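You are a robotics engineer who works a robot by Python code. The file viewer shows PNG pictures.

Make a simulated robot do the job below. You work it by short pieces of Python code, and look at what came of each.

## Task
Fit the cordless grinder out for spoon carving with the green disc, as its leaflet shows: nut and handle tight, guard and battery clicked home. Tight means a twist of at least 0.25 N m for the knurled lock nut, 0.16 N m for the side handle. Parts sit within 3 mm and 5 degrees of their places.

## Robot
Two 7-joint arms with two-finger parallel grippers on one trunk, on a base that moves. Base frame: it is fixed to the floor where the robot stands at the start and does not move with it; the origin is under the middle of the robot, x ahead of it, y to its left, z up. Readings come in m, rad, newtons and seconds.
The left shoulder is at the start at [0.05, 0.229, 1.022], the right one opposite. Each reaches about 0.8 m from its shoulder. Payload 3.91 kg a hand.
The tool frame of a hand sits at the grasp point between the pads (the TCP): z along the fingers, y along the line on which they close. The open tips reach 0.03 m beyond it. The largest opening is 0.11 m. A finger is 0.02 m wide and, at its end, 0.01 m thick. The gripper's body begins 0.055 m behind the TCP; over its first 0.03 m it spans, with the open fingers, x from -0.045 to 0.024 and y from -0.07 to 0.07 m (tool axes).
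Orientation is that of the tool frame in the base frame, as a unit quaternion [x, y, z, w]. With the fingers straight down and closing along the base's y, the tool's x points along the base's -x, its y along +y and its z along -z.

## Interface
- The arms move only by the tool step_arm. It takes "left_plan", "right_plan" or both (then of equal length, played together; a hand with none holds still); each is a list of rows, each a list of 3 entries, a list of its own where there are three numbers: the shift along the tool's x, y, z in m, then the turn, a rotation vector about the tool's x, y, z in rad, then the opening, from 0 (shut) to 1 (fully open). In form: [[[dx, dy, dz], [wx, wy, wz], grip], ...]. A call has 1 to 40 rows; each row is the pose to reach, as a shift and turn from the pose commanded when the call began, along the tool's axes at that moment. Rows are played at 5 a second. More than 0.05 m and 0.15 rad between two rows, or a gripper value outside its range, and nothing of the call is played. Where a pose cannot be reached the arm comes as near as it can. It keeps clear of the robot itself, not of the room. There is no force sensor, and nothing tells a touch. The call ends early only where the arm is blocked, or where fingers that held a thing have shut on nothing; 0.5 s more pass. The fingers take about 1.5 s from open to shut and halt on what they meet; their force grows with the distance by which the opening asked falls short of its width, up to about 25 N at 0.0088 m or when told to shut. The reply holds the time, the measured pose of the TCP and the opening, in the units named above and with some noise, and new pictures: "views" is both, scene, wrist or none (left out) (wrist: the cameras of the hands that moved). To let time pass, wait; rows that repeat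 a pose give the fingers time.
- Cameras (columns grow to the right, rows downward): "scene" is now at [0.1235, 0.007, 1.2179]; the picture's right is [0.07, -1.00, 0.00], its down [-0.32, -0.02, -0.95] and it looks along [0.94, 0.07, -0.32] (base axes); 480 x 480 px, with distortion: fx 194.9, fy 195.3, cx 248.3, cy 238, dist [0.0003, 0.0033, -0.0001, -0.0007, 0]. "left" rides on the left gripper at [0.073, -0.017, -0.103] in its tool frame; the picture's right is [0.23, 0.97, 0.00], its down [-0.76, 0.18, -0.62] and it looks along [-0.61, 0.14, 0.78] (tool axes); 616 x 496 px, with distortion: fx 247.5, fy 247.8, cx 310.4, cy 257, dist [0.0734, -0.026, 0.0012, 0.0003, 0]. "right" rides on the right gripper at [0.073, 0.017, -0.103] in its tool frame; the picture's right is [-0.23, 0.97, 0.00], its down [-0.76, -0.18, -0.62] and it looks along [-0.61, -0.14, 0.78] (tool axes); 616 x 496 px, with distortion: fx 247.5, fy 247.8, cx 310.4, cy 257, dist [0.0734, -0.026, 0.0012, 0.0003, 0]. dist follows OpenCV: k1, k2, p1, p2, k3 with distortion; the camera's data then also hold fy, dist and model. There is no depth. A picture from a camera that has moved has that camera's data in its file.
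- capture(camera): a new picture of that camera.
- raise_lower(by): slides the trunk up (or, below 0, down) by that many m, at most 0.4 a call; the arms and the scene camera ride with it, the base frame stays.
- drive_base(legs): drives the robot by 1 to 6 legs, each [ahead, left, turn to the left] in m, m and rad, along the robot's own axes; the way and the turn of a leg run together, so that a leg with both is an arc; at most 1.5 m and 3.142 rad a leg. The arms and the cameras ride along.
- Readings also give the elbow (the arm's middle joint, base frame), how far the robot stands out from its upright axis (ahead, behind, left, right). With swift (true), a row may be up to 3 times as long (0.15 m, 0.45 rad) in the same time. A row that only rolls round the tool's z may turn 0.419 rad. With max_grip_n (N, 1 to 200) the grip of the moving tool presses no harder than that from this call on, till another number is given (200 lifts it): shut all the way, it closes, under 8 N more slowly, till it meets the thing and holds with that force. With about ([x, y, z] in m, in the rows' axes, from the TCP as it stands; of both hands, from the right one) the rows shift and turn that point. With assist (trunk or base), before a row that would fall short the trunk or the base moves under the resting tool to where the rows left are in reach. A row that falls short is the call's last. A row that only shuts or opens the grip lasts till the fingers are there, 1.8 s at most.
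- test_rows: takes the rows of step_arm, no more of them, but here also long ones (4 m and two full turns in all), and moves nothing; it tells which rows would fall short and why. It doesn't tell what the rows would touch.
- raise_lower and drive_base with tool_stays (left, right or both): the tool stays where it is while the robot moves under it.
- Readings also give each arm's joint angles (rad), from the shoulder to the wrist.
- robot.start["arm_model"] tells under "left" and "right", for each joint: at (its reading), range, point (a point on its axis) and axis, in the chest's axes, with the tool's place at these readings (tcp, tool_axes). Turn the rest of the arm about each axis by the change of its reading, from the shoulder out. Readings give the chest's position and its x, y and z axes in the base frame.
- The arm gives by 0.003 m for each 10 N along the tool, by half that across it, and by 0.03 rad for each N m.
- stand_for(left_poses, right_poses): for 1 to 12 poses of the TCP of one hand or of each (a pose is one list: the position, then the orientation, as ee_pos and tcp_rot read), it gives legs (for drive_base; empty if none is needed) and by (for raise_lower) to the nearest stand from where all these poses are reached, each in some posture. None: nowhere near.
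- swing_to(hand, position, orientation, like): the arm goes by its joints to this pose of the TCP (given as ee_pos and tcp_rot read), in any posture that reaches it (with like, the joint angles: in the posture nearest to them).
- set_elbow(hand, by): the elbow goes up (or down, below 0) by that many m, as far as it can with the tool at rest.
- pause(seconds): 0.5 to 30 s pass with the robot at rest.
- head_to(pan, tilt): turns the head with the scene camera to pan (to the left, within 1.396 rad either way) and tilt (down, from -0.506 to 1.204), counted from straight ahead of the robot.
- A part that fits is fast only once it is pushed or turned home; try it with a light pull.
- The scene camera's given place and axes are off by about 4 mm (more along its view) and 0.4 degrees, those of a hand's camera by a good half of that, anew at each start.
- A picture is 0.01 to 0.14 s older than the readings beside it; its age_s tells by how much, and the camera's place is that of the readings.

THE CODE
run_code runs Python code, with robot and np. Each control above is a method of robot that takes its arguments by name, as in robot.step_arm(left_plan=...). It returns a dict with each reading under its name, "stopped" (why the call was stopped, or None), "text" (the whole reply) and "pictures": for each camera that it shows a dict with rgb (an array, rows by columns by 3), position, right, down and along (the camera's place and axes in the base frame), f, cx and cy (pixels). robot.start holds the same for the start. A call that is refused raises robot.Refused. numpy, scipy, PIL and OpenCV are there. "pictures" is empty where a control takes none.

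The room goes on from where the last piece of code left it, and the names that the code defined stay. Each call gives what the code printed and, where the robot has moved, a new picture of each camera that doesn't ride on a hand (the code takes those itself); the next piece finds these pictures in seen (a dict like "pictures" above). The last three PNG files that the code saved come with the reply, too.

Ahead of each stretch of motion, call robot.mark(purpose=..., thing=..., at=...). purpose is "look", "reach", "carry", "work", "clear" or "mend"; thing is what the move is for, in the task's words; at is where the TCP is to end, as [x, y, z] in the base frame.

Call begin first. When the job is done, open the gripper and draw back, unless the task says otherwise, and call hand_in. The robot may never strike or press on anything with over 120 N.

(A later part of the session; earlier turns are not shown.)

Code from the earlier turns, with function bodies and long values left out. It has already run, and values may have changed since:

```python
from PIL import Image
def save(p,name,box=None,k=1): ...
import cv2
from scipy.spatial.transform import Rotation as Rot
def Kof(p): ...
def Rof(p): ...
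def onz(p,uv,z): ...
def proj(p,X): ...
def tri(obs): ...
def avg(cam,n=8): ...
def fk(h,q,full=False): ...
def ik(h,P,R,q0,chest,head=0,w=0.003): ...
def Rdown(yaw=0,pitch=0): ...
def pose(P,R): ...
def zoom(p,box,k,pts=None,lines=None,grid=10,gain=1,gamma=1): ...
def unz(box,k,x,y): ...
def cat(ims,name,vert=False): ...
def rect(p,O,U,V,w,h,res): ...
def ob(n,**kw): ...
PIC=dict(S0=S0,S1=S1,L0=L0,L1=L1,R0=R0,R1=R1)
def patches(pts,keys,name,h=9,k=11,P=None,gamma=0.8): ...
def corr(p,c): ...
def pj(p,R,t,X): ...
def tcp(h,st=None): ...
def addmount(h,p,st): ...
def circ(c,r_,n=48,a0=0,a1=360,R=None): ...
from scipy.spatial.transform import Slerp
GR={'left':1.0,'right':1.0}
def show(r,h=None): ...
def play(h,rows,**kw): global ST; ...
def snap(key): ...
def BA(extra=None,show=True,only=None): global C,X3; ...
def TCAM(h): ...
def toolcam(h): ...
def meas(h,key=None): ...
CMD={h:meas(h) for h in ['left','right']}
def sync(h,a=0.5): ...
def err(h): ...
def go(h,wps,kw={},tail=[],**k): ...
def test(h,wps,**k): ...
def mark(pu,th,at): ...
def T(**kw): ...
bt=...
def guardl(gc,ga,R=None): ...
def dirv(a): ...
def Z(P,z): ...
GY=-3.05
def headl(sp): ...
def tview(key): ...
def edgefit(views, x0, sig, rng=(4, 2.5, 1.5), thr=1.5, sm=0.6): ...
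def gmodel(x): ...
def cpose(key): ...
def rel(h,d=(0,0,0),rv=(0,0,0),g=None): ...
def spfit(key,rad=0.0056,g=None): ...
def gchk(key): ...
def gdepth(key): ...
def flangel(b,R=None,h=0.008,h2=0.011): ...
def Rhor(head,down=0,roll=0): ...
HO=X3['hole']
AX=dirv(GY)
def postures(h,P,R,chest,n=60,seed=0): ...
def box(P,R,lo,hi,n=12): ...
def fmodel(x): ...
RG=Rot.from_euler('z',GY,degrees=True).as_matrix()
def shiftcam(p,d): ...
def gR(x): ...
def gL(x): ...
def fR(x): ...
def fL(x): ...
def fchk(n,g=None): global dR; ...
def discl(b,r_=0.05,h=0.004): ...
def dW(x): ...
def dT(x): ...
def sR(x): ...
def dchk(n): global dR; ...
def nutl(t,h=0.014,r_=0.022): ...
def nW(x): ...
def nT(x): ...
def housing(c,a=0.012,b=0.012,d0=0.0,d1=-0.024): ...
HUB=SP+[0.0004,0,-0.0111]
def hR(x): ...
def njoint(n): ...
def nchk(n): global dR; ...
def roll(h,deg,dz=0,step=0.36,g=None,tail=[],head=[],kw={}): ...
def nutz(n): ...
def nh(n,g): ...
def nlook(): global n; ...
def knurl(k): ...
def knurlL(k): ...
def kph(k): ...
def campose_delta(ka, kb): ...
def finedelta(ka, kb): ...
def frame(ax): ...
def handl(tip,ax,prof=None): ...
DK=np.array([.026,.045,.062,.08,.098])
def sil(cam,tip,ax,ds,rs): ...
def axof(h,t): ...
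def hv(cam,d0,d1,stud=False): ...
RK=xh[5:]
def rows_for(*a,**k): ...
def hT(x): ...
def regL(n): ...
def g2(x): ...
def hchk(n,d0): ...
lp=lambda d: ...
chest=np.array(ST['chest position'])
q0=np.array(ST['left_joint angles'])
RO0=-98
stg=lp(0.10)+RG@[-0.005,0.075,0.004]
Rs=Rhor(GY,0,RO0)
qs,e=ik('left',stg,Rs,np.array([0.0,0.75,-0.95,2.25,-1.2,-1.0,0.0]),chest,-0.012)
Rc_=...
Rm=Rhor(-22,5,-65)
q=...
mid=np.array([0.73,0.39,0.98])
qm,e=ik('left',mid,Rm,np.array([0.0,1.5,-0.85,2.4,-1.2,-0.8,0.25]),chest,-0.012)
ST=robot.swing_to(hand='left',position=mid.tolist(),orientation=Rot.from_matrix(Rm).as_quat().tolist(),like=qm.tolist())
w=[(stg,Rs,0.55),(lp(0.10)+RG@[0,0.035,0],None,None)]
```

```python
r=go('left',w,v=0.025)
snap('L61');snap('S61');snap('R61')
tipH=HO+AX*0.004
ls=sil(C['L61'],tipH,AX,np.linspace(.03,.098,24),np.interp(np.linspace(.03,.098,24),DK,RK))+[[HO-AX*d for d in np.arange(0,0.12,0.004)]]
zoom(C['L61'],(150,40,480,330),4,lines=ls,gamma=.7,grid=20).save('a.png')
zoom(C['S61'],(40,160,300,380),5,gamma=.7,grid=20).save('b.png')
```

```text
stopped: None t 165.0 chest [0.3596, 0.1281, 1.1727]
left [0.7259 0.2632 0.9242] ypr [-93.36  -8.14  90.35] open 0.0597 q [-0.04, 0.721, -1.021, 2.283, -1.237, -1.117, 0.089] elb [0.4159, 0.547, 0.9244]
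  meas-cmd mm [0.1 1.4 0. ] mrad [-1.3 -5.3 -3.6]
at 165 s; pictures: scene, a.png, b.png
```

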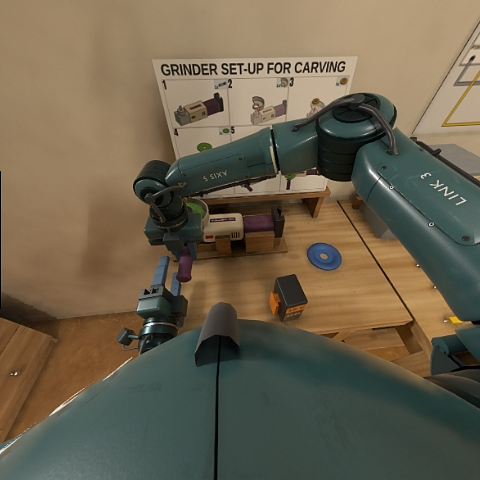

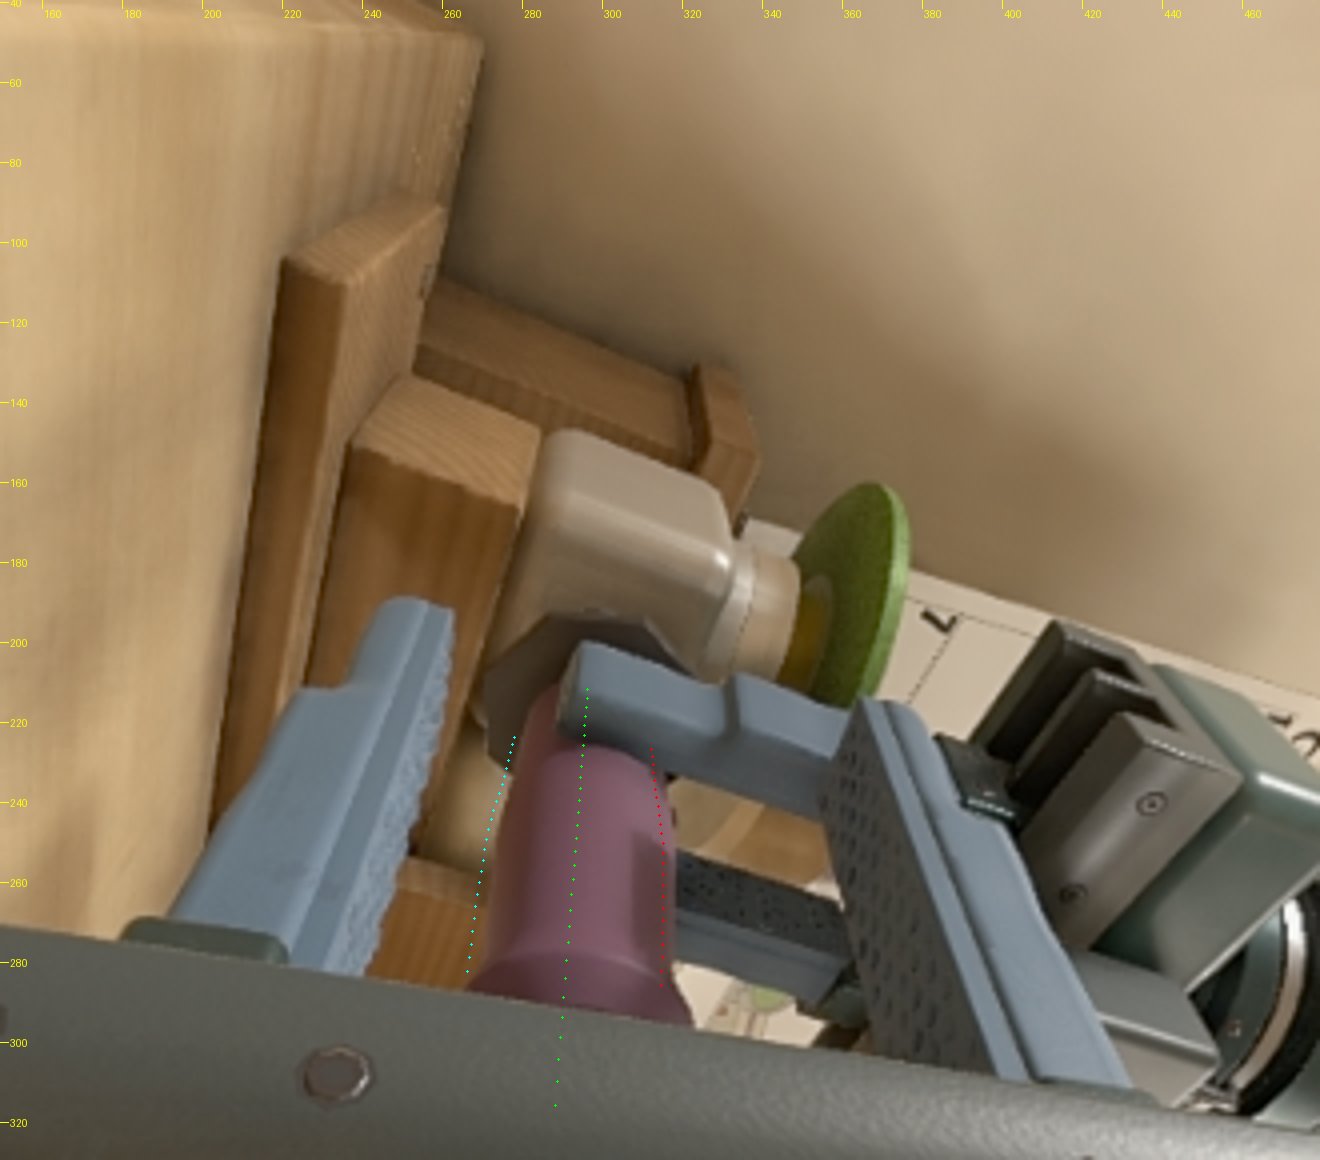

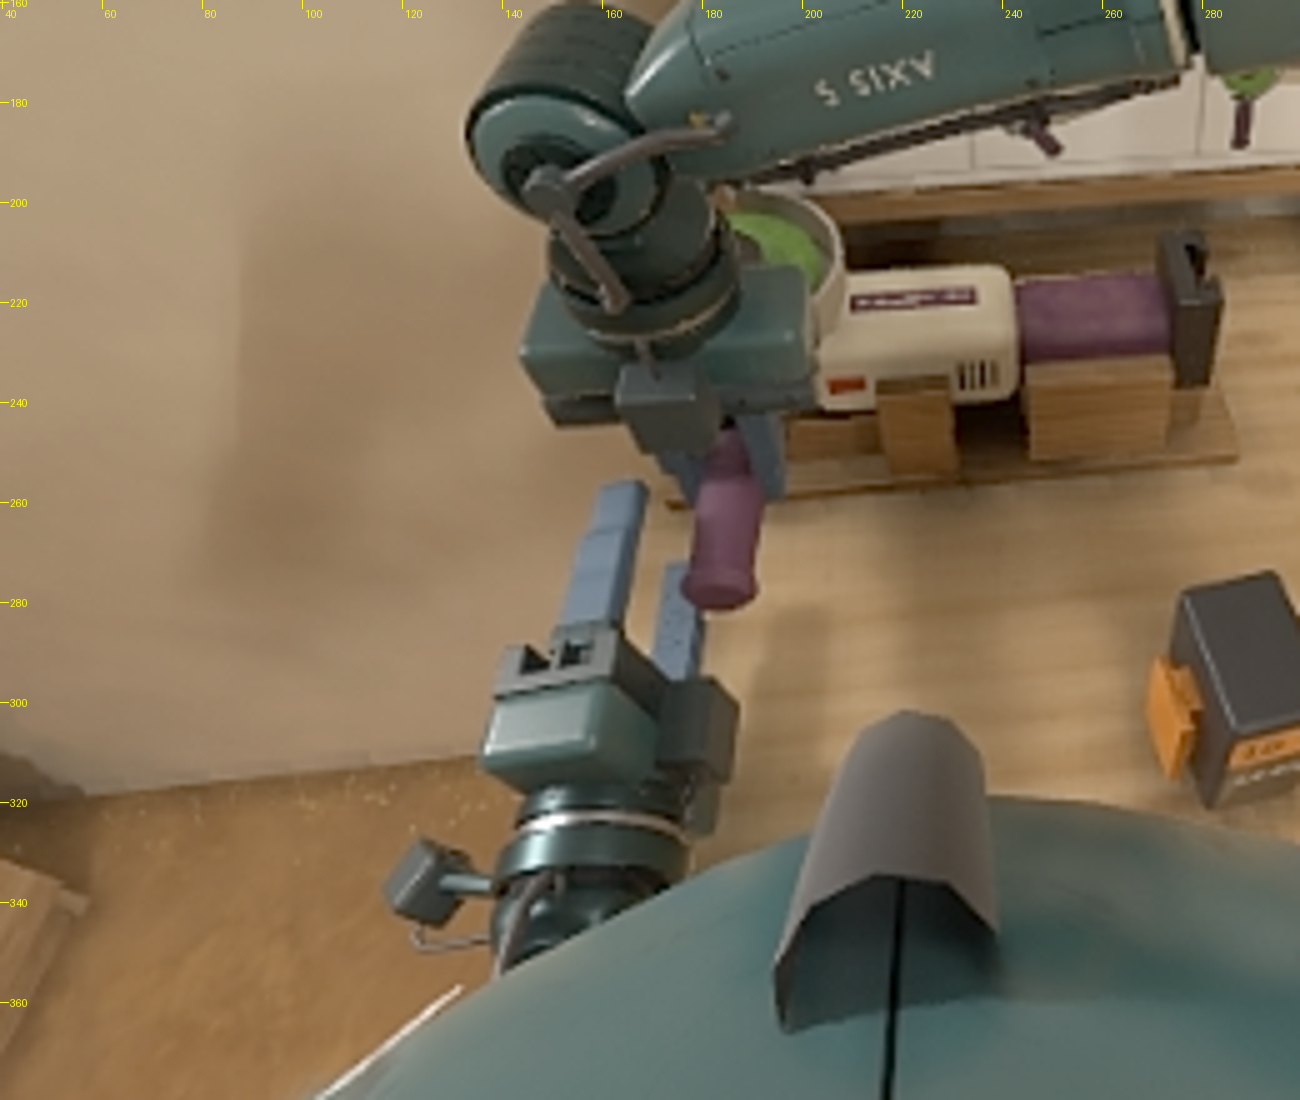

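```python
print(proj(C['L61'],X3['crL']))
r=go('left',[rel('left',RG@[0,-0.036,0.0015])],v=0.012,vend=0.005)
snap('L62');snap('S62');snap('R62')
cL=regL(60)
def endm(cam,t,a,x,a0,a1): return [circ(t-a*x[0],x[1],24,a0,a1,R=frame(a))]
ls=sil(C['L62'],tipH,AX,np.linspace(.03,.098,24),np.interp(np.linspace(.03,.098,24),DK,RK))+[[HO-AX*d for d in np.arange(0,0.12,0.004)],circ(tipH-AX*0.113,.017,40,R=frame(AX)),circ(tipH-AX*0.117,.0145,40,R=frame(AX)),[X3['crL']],circ(HUB+[0,0,.003],.05)]
zoom(C['L62'],(200,120,420,320),5.5,lines=ls,gamma=.7,grid=20).save('a.png')
cat([zoom(cL,(380,210,450,280),10,lines=ls[2:5],gamma=.7),zoom(C['S62'],(155,235,215,305),10,lines=ls[2:5],gamma=.7)],'b.png')
```

```text
[[232.127  110.7177]]
stopped: None t 166.4 chest [0.3596, 0.1281, 1.1727]
left [0.7229 0.2248 0.9255] ypr [-93.36  -8.14  90.35] open 0.0597 q [-0.007, 0.592, -1.082, 2.243, -1.258, -1.148, 0.002] elb [0.4189, 0.5158, 0.901]
  meas-cmd mm [-1.4 -0.7 -0.2] mrad [-1.2 -5.4 -4.6]
shift [-1.1671  0.1333]
at 166 s; pictures: scene, a.png, b.png
```

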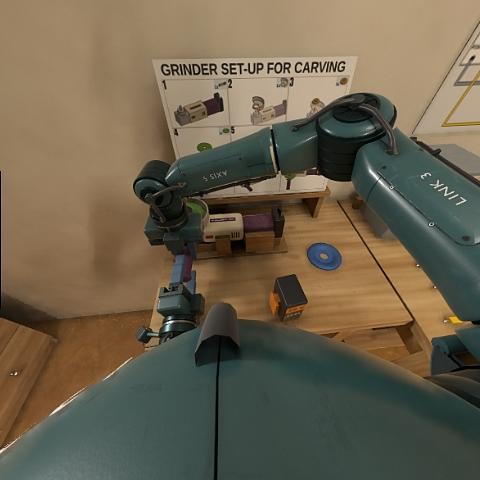

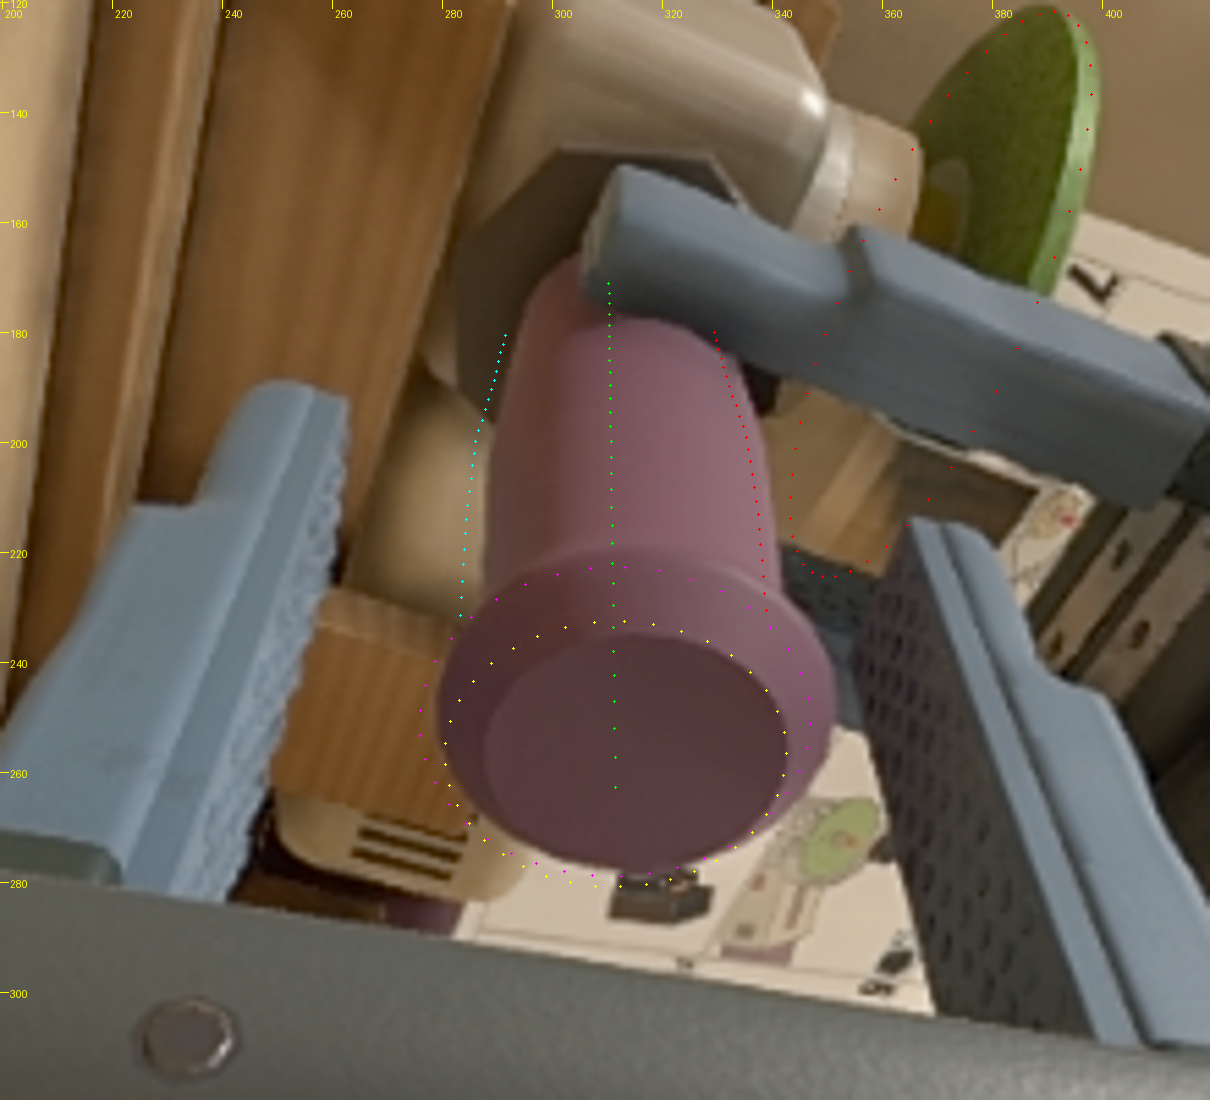

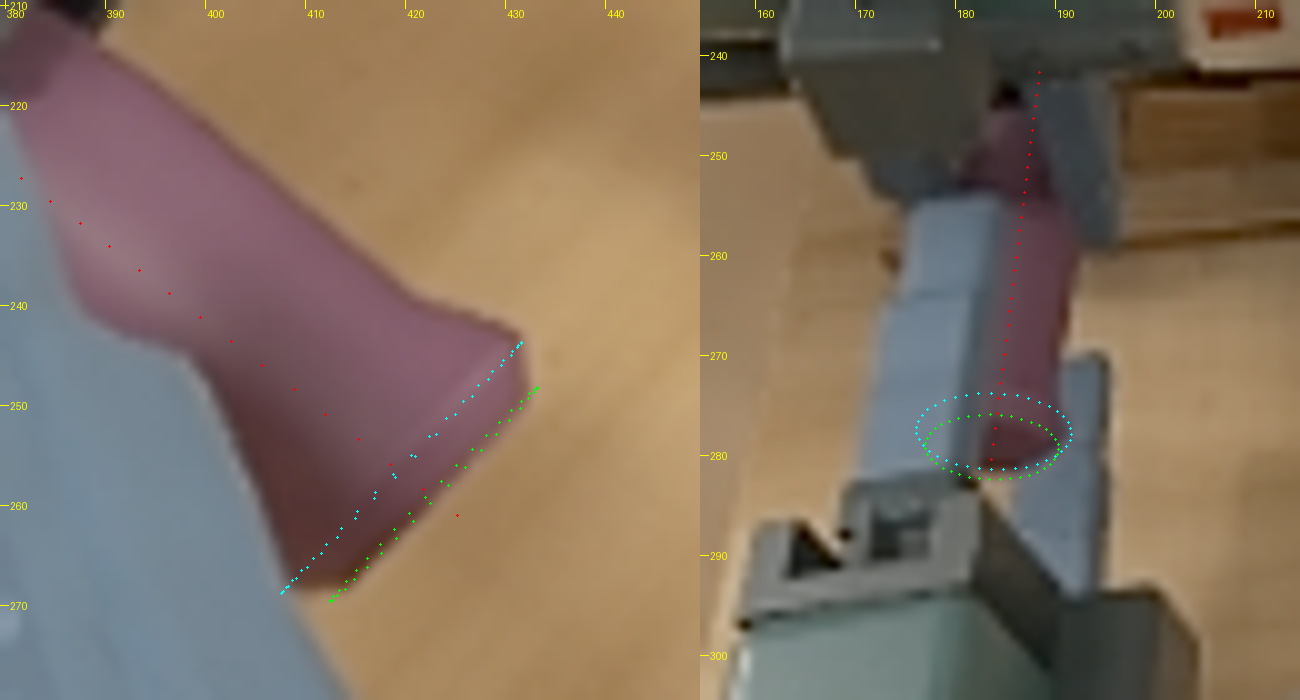

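```python
def hend(key,x0=None,sr=.001):
    tv=tview(key);Pc,Rc=cpose(key);e=Rc.T@(tipH-AX*0.1165-Pc);a0=Rc.T@AX
    def fn(x):
        a=np.array([x[4],x[5],1.]);a/=np.linalg.norm(a);ds=np.linspace(.055,.09,16)
        return [circ(x[:3],x[3],50)]+sil(tv,x[:3]+a*.1165,a,ds,np.interp(ds,DK,RK))
    x=edgefit([(tv,fn)],np.r_[e+[0,0.0018,0],0.013,a0[:2]] if x0 is None else x0,[.002,.002,.0006 if x0 is None else .002,sr,.004,.01],thr=.7,rng=(4,2.5,1.5))
    zoom(tv,(230,130,400,300),6,lines=fn(x),gamma=.7,grid=20).save('a.png');print('pred',e,a0);return x
xe=hend('L62')
print(CMD['left'][0]-lp(0.1),meas('left')[0]-lp(0.1))
```

```text
fit [ 0.0022  0.0013 -0.011   0.013   0.0066 -0.0051] sd [0.0003 0.0001 0.0004 0.0001 0.0042 0.0024] n 79 of 82 med 0.2
pred [ 0.002  -0.0005 -0.0111] [ 0.0053 -0.0042  1.    ]
[-0.0001 -0.001   0.0015] [-0.0015 -0.0017  0.0013]
at 166 s; pictures: a.png
```

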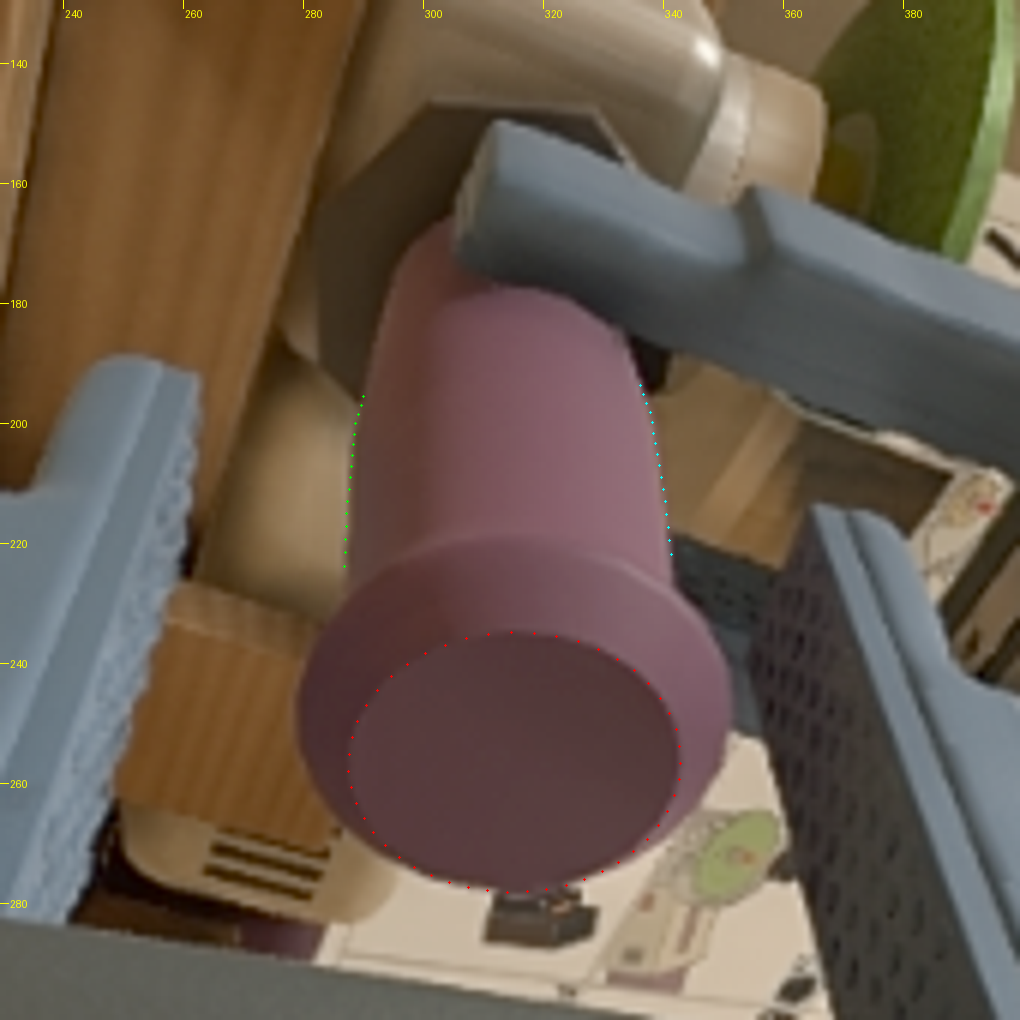

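```python
r=go('left',[rel('left',CMD['left'][1]@[0.0021,0.0006,0])],v=0.004,tail=[0.0],kw=dict(max_grip_n=16))
snap('L63');xe=hend('L63',xe-[.002,.001,0,0,0,0],.00005)
if 0.024<ST['left_opening']<0.036:
    mark('clear','side handle',CMD['right'][0]+[0,0,.06])
    r=go('right',[rel('right',RG@[-0.002,0,0])],v=0.004,tail=[0.47])
    snap('L64');xe=hend('L64',xe,.00005)
bc=np.mean(bt,0);print(bc)
Rb=Rdown(-86.4)
w=[rel('right',[0,0,0.05]),([0.73,0.12,1.02],Rdown(-140),0.7),(Z(bc,1.0),Rb,0.82)]
test('right',w)
```

```text
stopped: None t 168.1 chest [0.3596, 0.1281, 1.1726]
left [0.7242 0.2272 0.9259] ypr [-93.11  -8.14  90.11] open 0.0344 q [-0.01, 0.595, -1.077, 2.25, -1.248, -1.152, -0.005] elb [0.4209, 0.5177, 0.907]
  meas-cmd mm [-0.6 -0.1 -0.3] mrad [-0.9 -0.3  0.8]
fit [-0.0001  0.0004 -0.0104  0.013   0.0063 -0.0007] sd [0.0003 0.0001 0.0004 0.0001 0.0037 0.0023] n 76 of 82 med 0.17
pred [-0.0012 -0.0011 -0.0115] [-0.0025  0.0008  1.    ]
stopped: None t 169.2 chest [0.3599, 0.128, 1.1726]
right [0.7805 0.2243 0.9443] ypr [176.9    1.14  -0.26] open 0.0515 q [1.733, -0.093, -1.888, 1.386, -1.361, 1.274, 1.468] elb [0.7067, -0.0567, 1.2146]
  meas-cmd mm [-1.5  1.   1.4] mrad [ 4.3 -3.6 -0.5]
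fit [ 0.      0.0003 -0.0105  0.013   0.0058 -0.0007] sd [0.0003 0.0001 0.0004 0.     0.0037 0.0023] n 71 of 82 med 0.17
pred [-0.0013 -0.001  -0.0116] [-0.002   0.0009  1.    ]
[ 0.6417 -0.0018  0.9379]
17 rows: every row is in reach
at 169 s; pictures: scene, a.png
```

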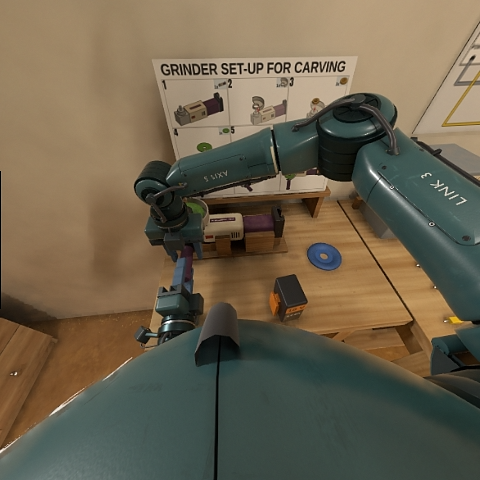

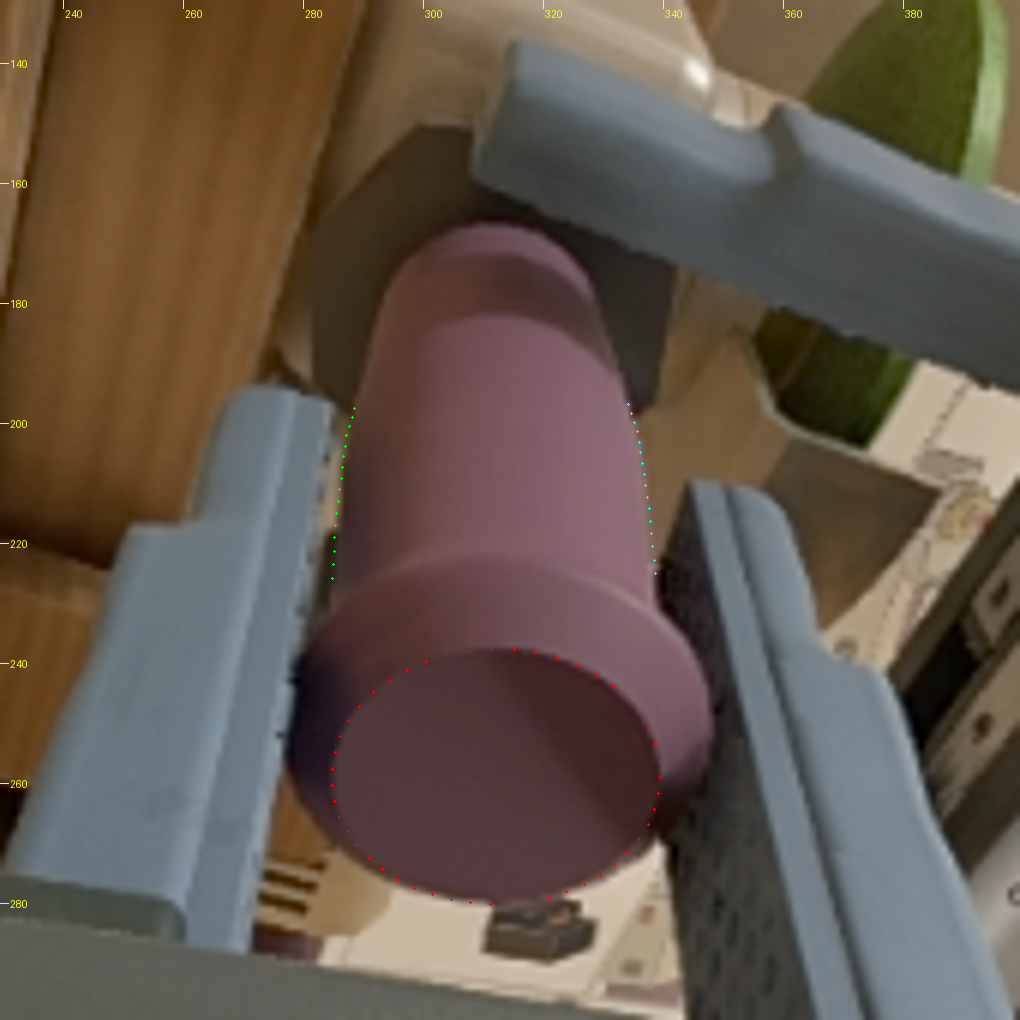

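```python
mark('reach','battery',Z(bc,0.935))
r=go('right',w,v=0.035)
snap('R65');snap('L65');snap('S65')
mark('work','side handle',lp(0.095))
r=go('left',[rel('left',AX*0.002)],v=0.004)
r=roll('left',168,dz=0.0005,step=0.25)
snap('L66');snap('S66');snap('R66');xe=hend('L66',xe,.00005)
cat([zoom(C[k],(165,215,215,290),9,gamma=.7) for k in ('S65','S66')],'b.png')
zoom(C['R66'],(0,0,616,400),2.4,gamma=.7,grid=50,lines=[bt]).save('c.png')
```

```text
stopped: None t 173.1 chest [0.3598, 0.128, 1.1726]
right [ 0.6399 -0.0034  1.0008] ypr [-86.44  -0.02   0.49] open 0.091 q [1.827, 0.745, -1.751, 2.421, -1.457, 1.428, 0.005] elb [0.6373, -0.2987, 1.2309]
  meas-cmd mm [-1.6 -0.6  0.3] mrad [-0.2 -8.4  0.5]
stopped: None t 173.7 chest [0.3593, 0.1281, 1.1727]
left [0.7244 0.2272 0.9259] ypr [-92.93  -8.08  90.03] open 0.0343 q [-0.009, 0.593, -1.075, 2.25, -1.246, -1.152, -0.007] elb [0.4209, 0.515, 0.9057]
  meas-cmd mm [-2.4  0.1 -0.3] mrad [-0.2  0.3  2.5]
stopped: None t 176.8 chest [0.3591, 0.1285, 1.1723]
left [0.7248 0.2279 0.9264] ypr [ 86.92  20.05 -90.31] open 0.0343 q [0.305, 0.684, -1.403, 2.246, -1.159, -1.405, -2.829] elb [0.4965, 0.5377, 0.9341]
  meas-cmd mm [-2.3  0.5 -0.3] mrad [-0.8 -5.6  1.7]
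fit [ 0.004  -0.0006 -0.0157  0.0123  0.0063 -0.0175] sd [0.0004 0.0001 0.0005 0.0001 0.004  0.0026] n 78 of 82 med 0.14
pred [ 0.0013  0.0012 -0.0123] [-0.0001  0.0065  1.    ]
at 177 s; pictures: scene, a.png, b.png, c.png
```

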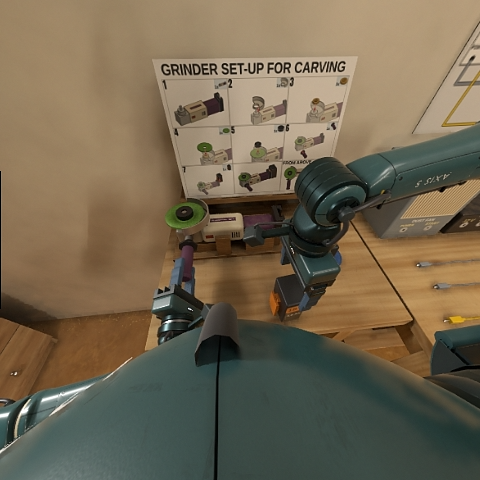

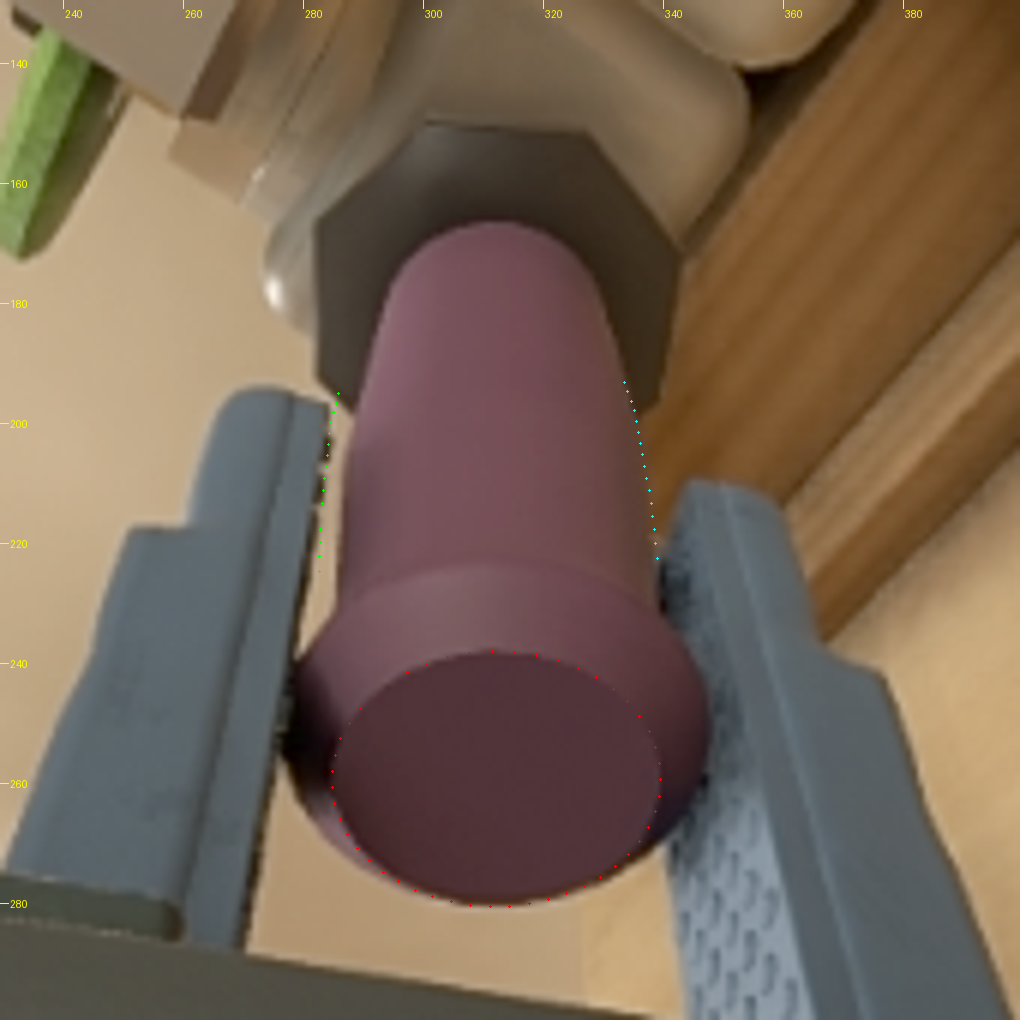

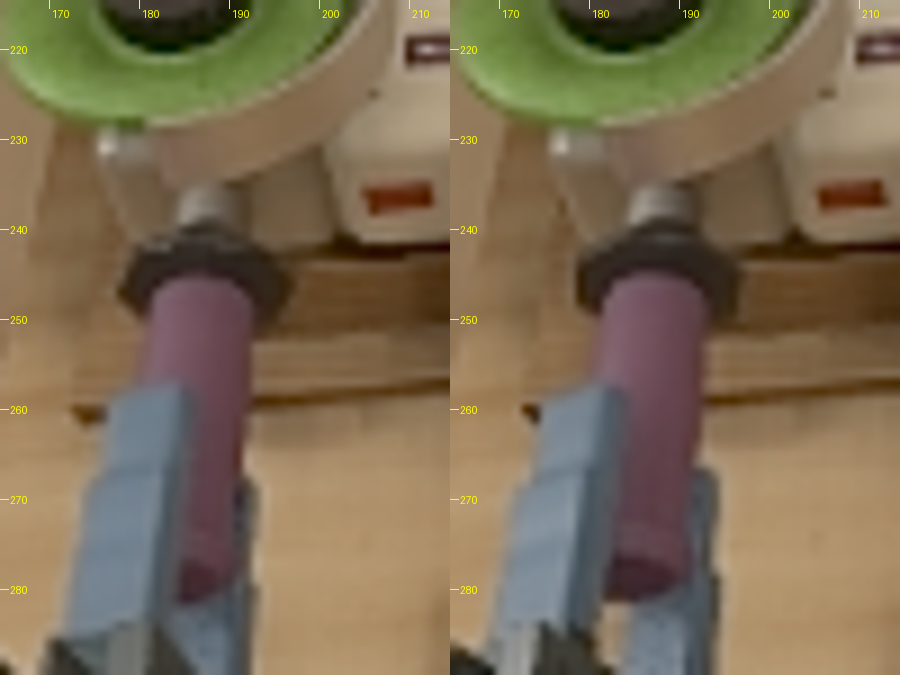

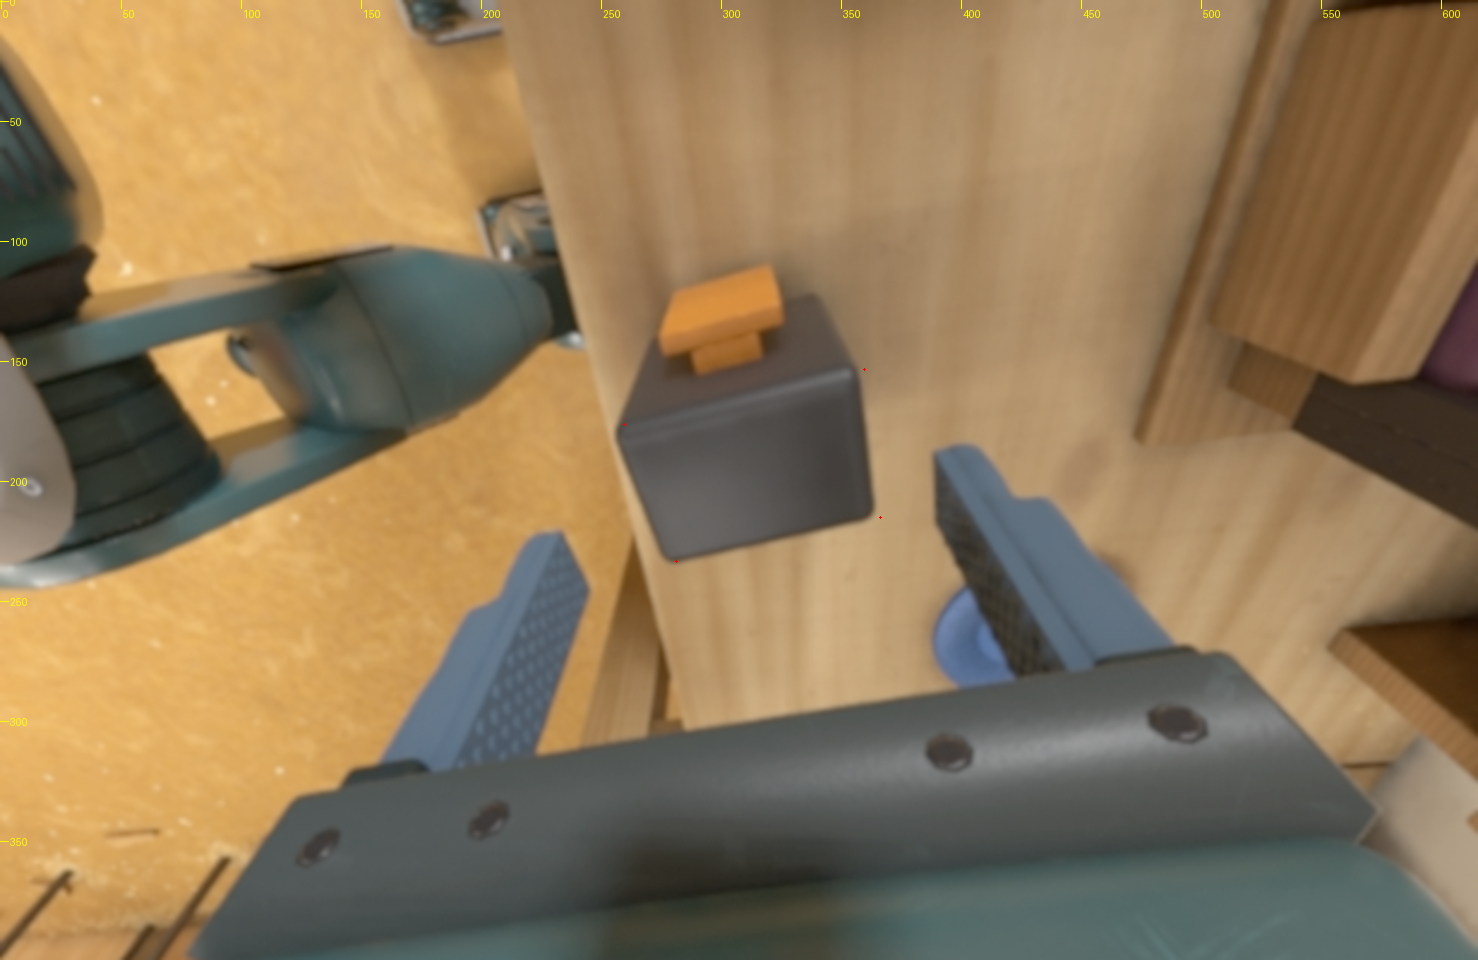

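```python
r=go('left',[rel('left',-AX*0.0038)],v=0.003,vend=0.003)
snap('L67')
def shift2(ka,kb,box):
    a,b=[PIC[k]['rgb'][box[1]:box[3],box[0]:box[2]].astype(np.float32).mean(2) for k in (ka,kb)]
    _,W=cv2.findTransformECC(a,b,np.eye(2,3,dtype=np.float32),cv2.MOTION_TRANSLATION,(3,100,1e-6),None,1);return W[:,2]
print(shift2('L66','L67',(150,20,480,140)),shift2('L66','L67',(280,230,345,275)),shift2('L66','L67',(450,20,610,280)))
X=np.array([0.83,0.15,0.93]);print('expected px for 1.7 mm',proj(C['L66'],X),proj(C['L66'],X+AX*.0017)-proj(C['L66'],X))
save(PIC['L67'],'a.png',(0,0,616,400),2)
```

```text
stopped: None t 177.5 chest [0.3604, 0.1287, 1.1737]
left [0.7248 0.2279 0.9264] ypr [ 86.97  19.98 -90.36] open 0.0343 q [0.304, 0.686, -1.403, 2.248, -1.162, -1.405, -2.831] elb [0.4925, 0.5358, 0.9313]
  meas-cmd mm [ 1.5  0.4 -0.2] mrad [ 0.5 -5.9  2.1]
[-0.2509  0.1142] [-0.0206  0.0114] [-0.1533 -0.3938]
expected px for 1.7 mm [[363.442   75.4577]] [[-0.3959 -0.164 ]]
at 178 s; pictures: scene, a.png
```

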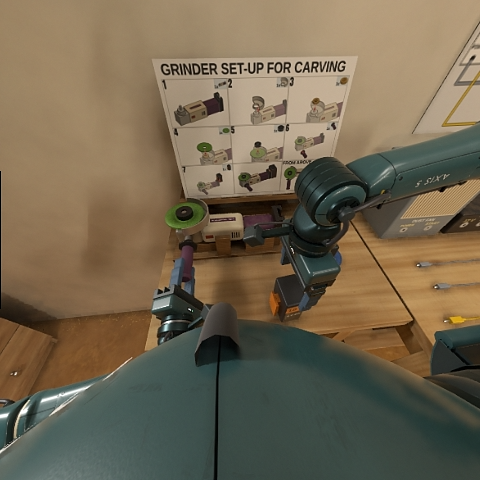

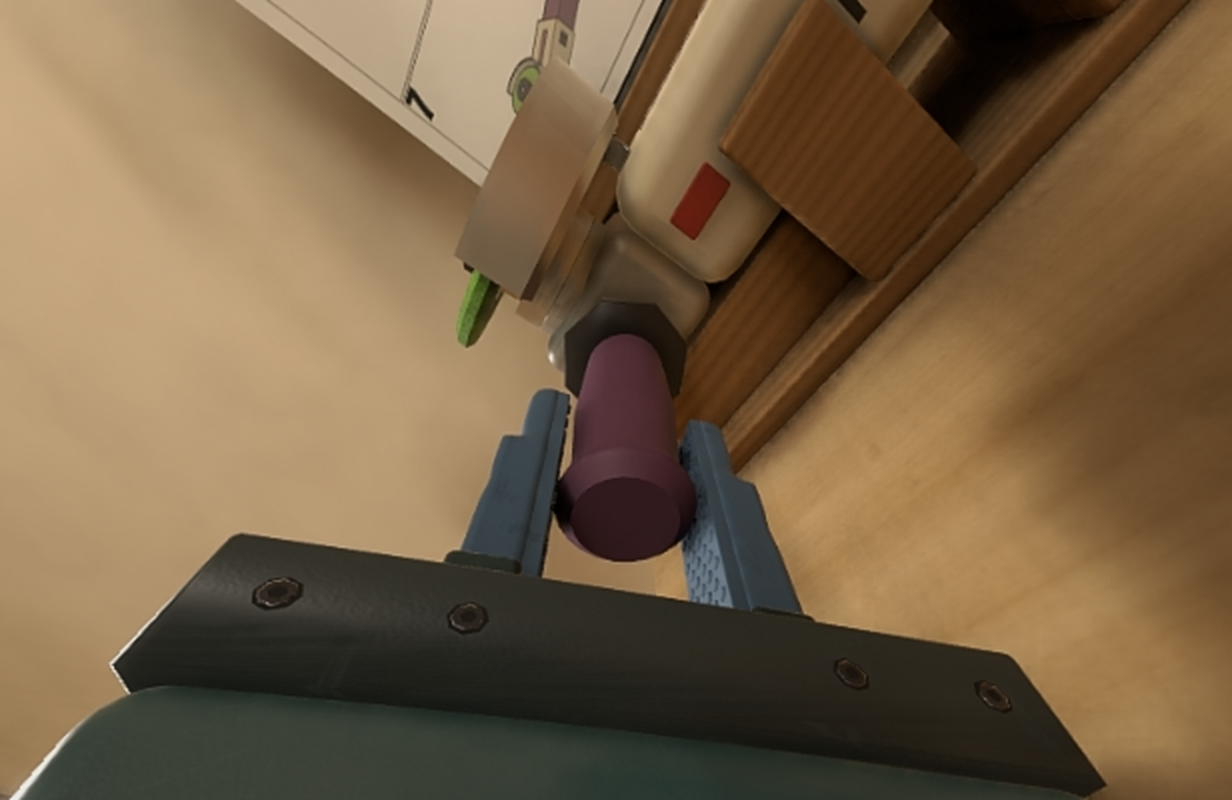

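```python
snap('S67');print('scene: hand',shift2('S66','S67',(160,262,198,305)),'grinder',shift2('S66','S67',(165,200,235,238)))
print('expected for 2 mm',proj(C['S66'],lp(.102))-proj(C['S66'],lp(.1)))
d_=shift2('S66','S67',(160,262,198,305))-shift2('S66','S67',(165,200,235,238))
if d_[1]<0.25:
    r=go('left',[rel('left',AX*0.0017)],v=0.003,tail=[0.365])
    snap('L68');print(shift2('L67','L68',(285,230,340,275)))
    cat([zoom(tview(k),(250,130,380,300),5.5,gamma=.7,grid=20) for k in ('L67','L68')],'a.png')
```

```text
scene: hand [-0.2187  0.3241] grinder [-0.1352  0.077 ]
expected for 2 mm [[-0.0936  0.7486]]
stopped: None t 179.0 chest [0.3604, 0.1284, 1.1737]
left [0.726  0.2273 0.9254] ypr [ 86.97  19.98 -90.36] open 0.0398 q [0.305, 0.681, -1.401, 2.244, -1.161, -1.405, -2.833] elb [0.4955, 0.5364, 0.9295]
  meas-cmd mm [ 0.4 -0.4 -0.8] mrad [ 1.4 -5.6  2.4]
[-1.6925  3.9327]
at 179 s; pictures: scene, a.png
```

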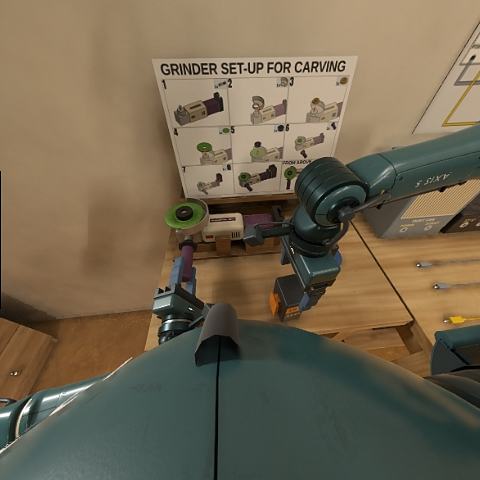

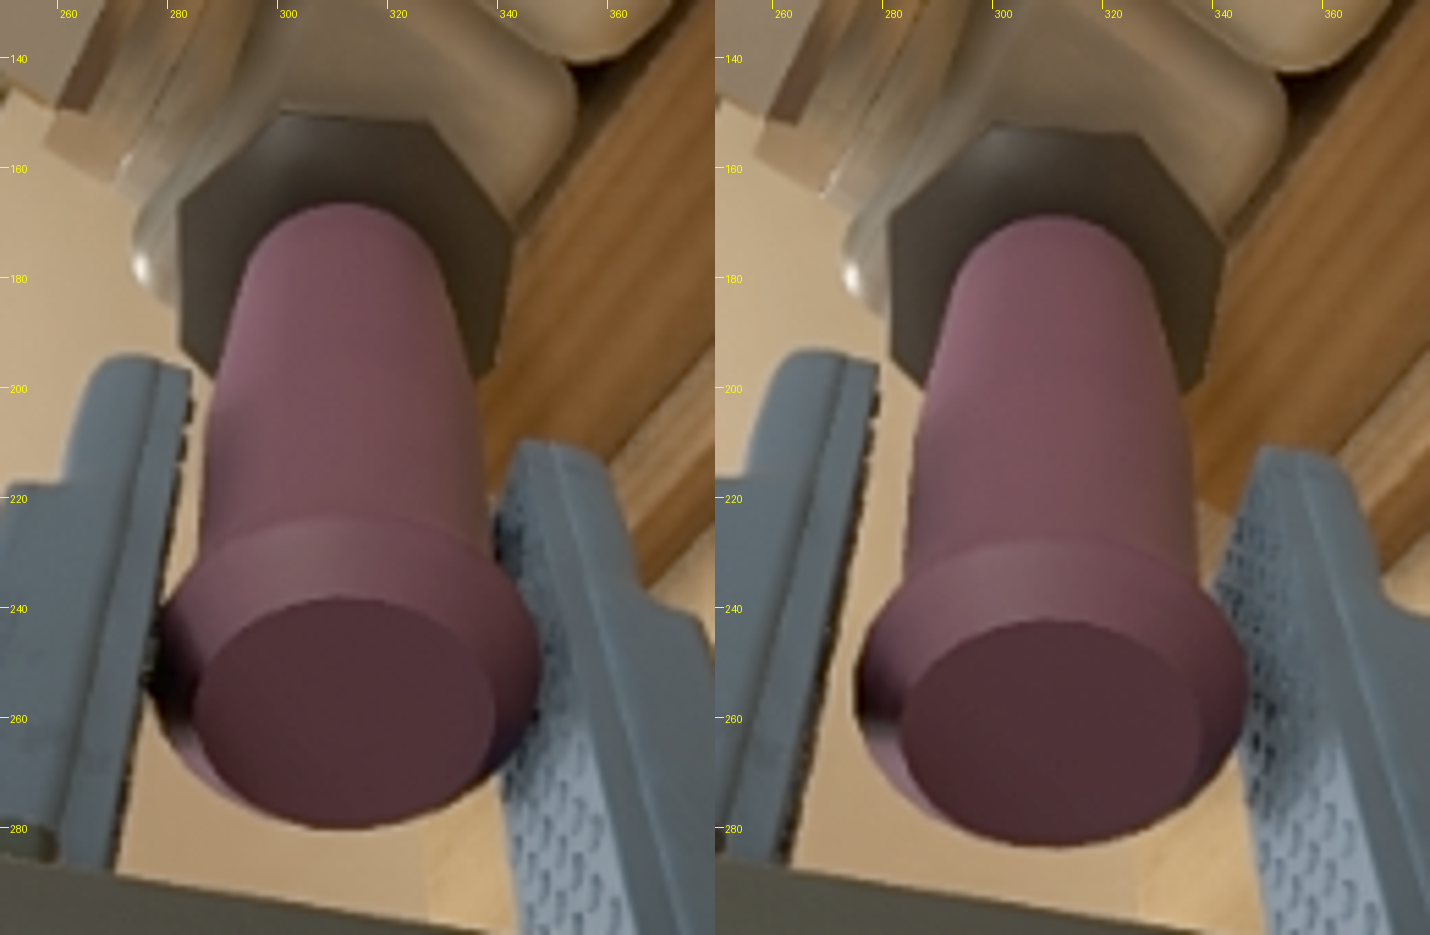

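```python
print(CMD, GR)
print(meas('left'), meas('right'))
```

```text
{'left': (array([0.7247, 0.2275, 0.9258]), array([[-0.05  , -0.0182,  0.9986],
       [-0.9384, -0.3415, -0.0532],
       [ 0.342 , -0.9397, -0.    ]])), 'right': (array([ 0.6417, -0.0018,  1.    ]), array([[-0.0628,  0.998 , -0.    ],
       [ 0.998 ,  0.0628,  0.    ],
       [ 0.    ,  0.    , -1.    ]]))} {'left': 0.365, 'right': 0.82}
(array([0.7252, 0.2271, 0.925 ]), array([[-0.0497, -0.0121,  0.9987],
       [-0.939 , -0.3403, -0.0508],
       [ 0.3404, -0.9403,  0.0055]])) (array([ 0.639 , -0.0017,  1.0002]), array([[-0.0626,  0.998 ,  0.0093],
       [ 0.998 ,  0.0626,  0.0001],
       [-0.0005,  0.0093, -1.    ]]))
at 179 s; pictures: none, as the robot has not moved
```

```python
snap('L69');snap('S69')
Image.fromarray(PIC['L69']['rgb']).resize((1232,992),Image.BICUBIC).save('a.png')
zoom(tview('L69'),(250,130,380,300),6).save('b.png')
Image.fromarray(PIC['S69']['rgb']).resize((960,960),Image.BICUBIC).save('c.png')
```

```text
at 179 s; pictures: a.png, b.png, c.png
```

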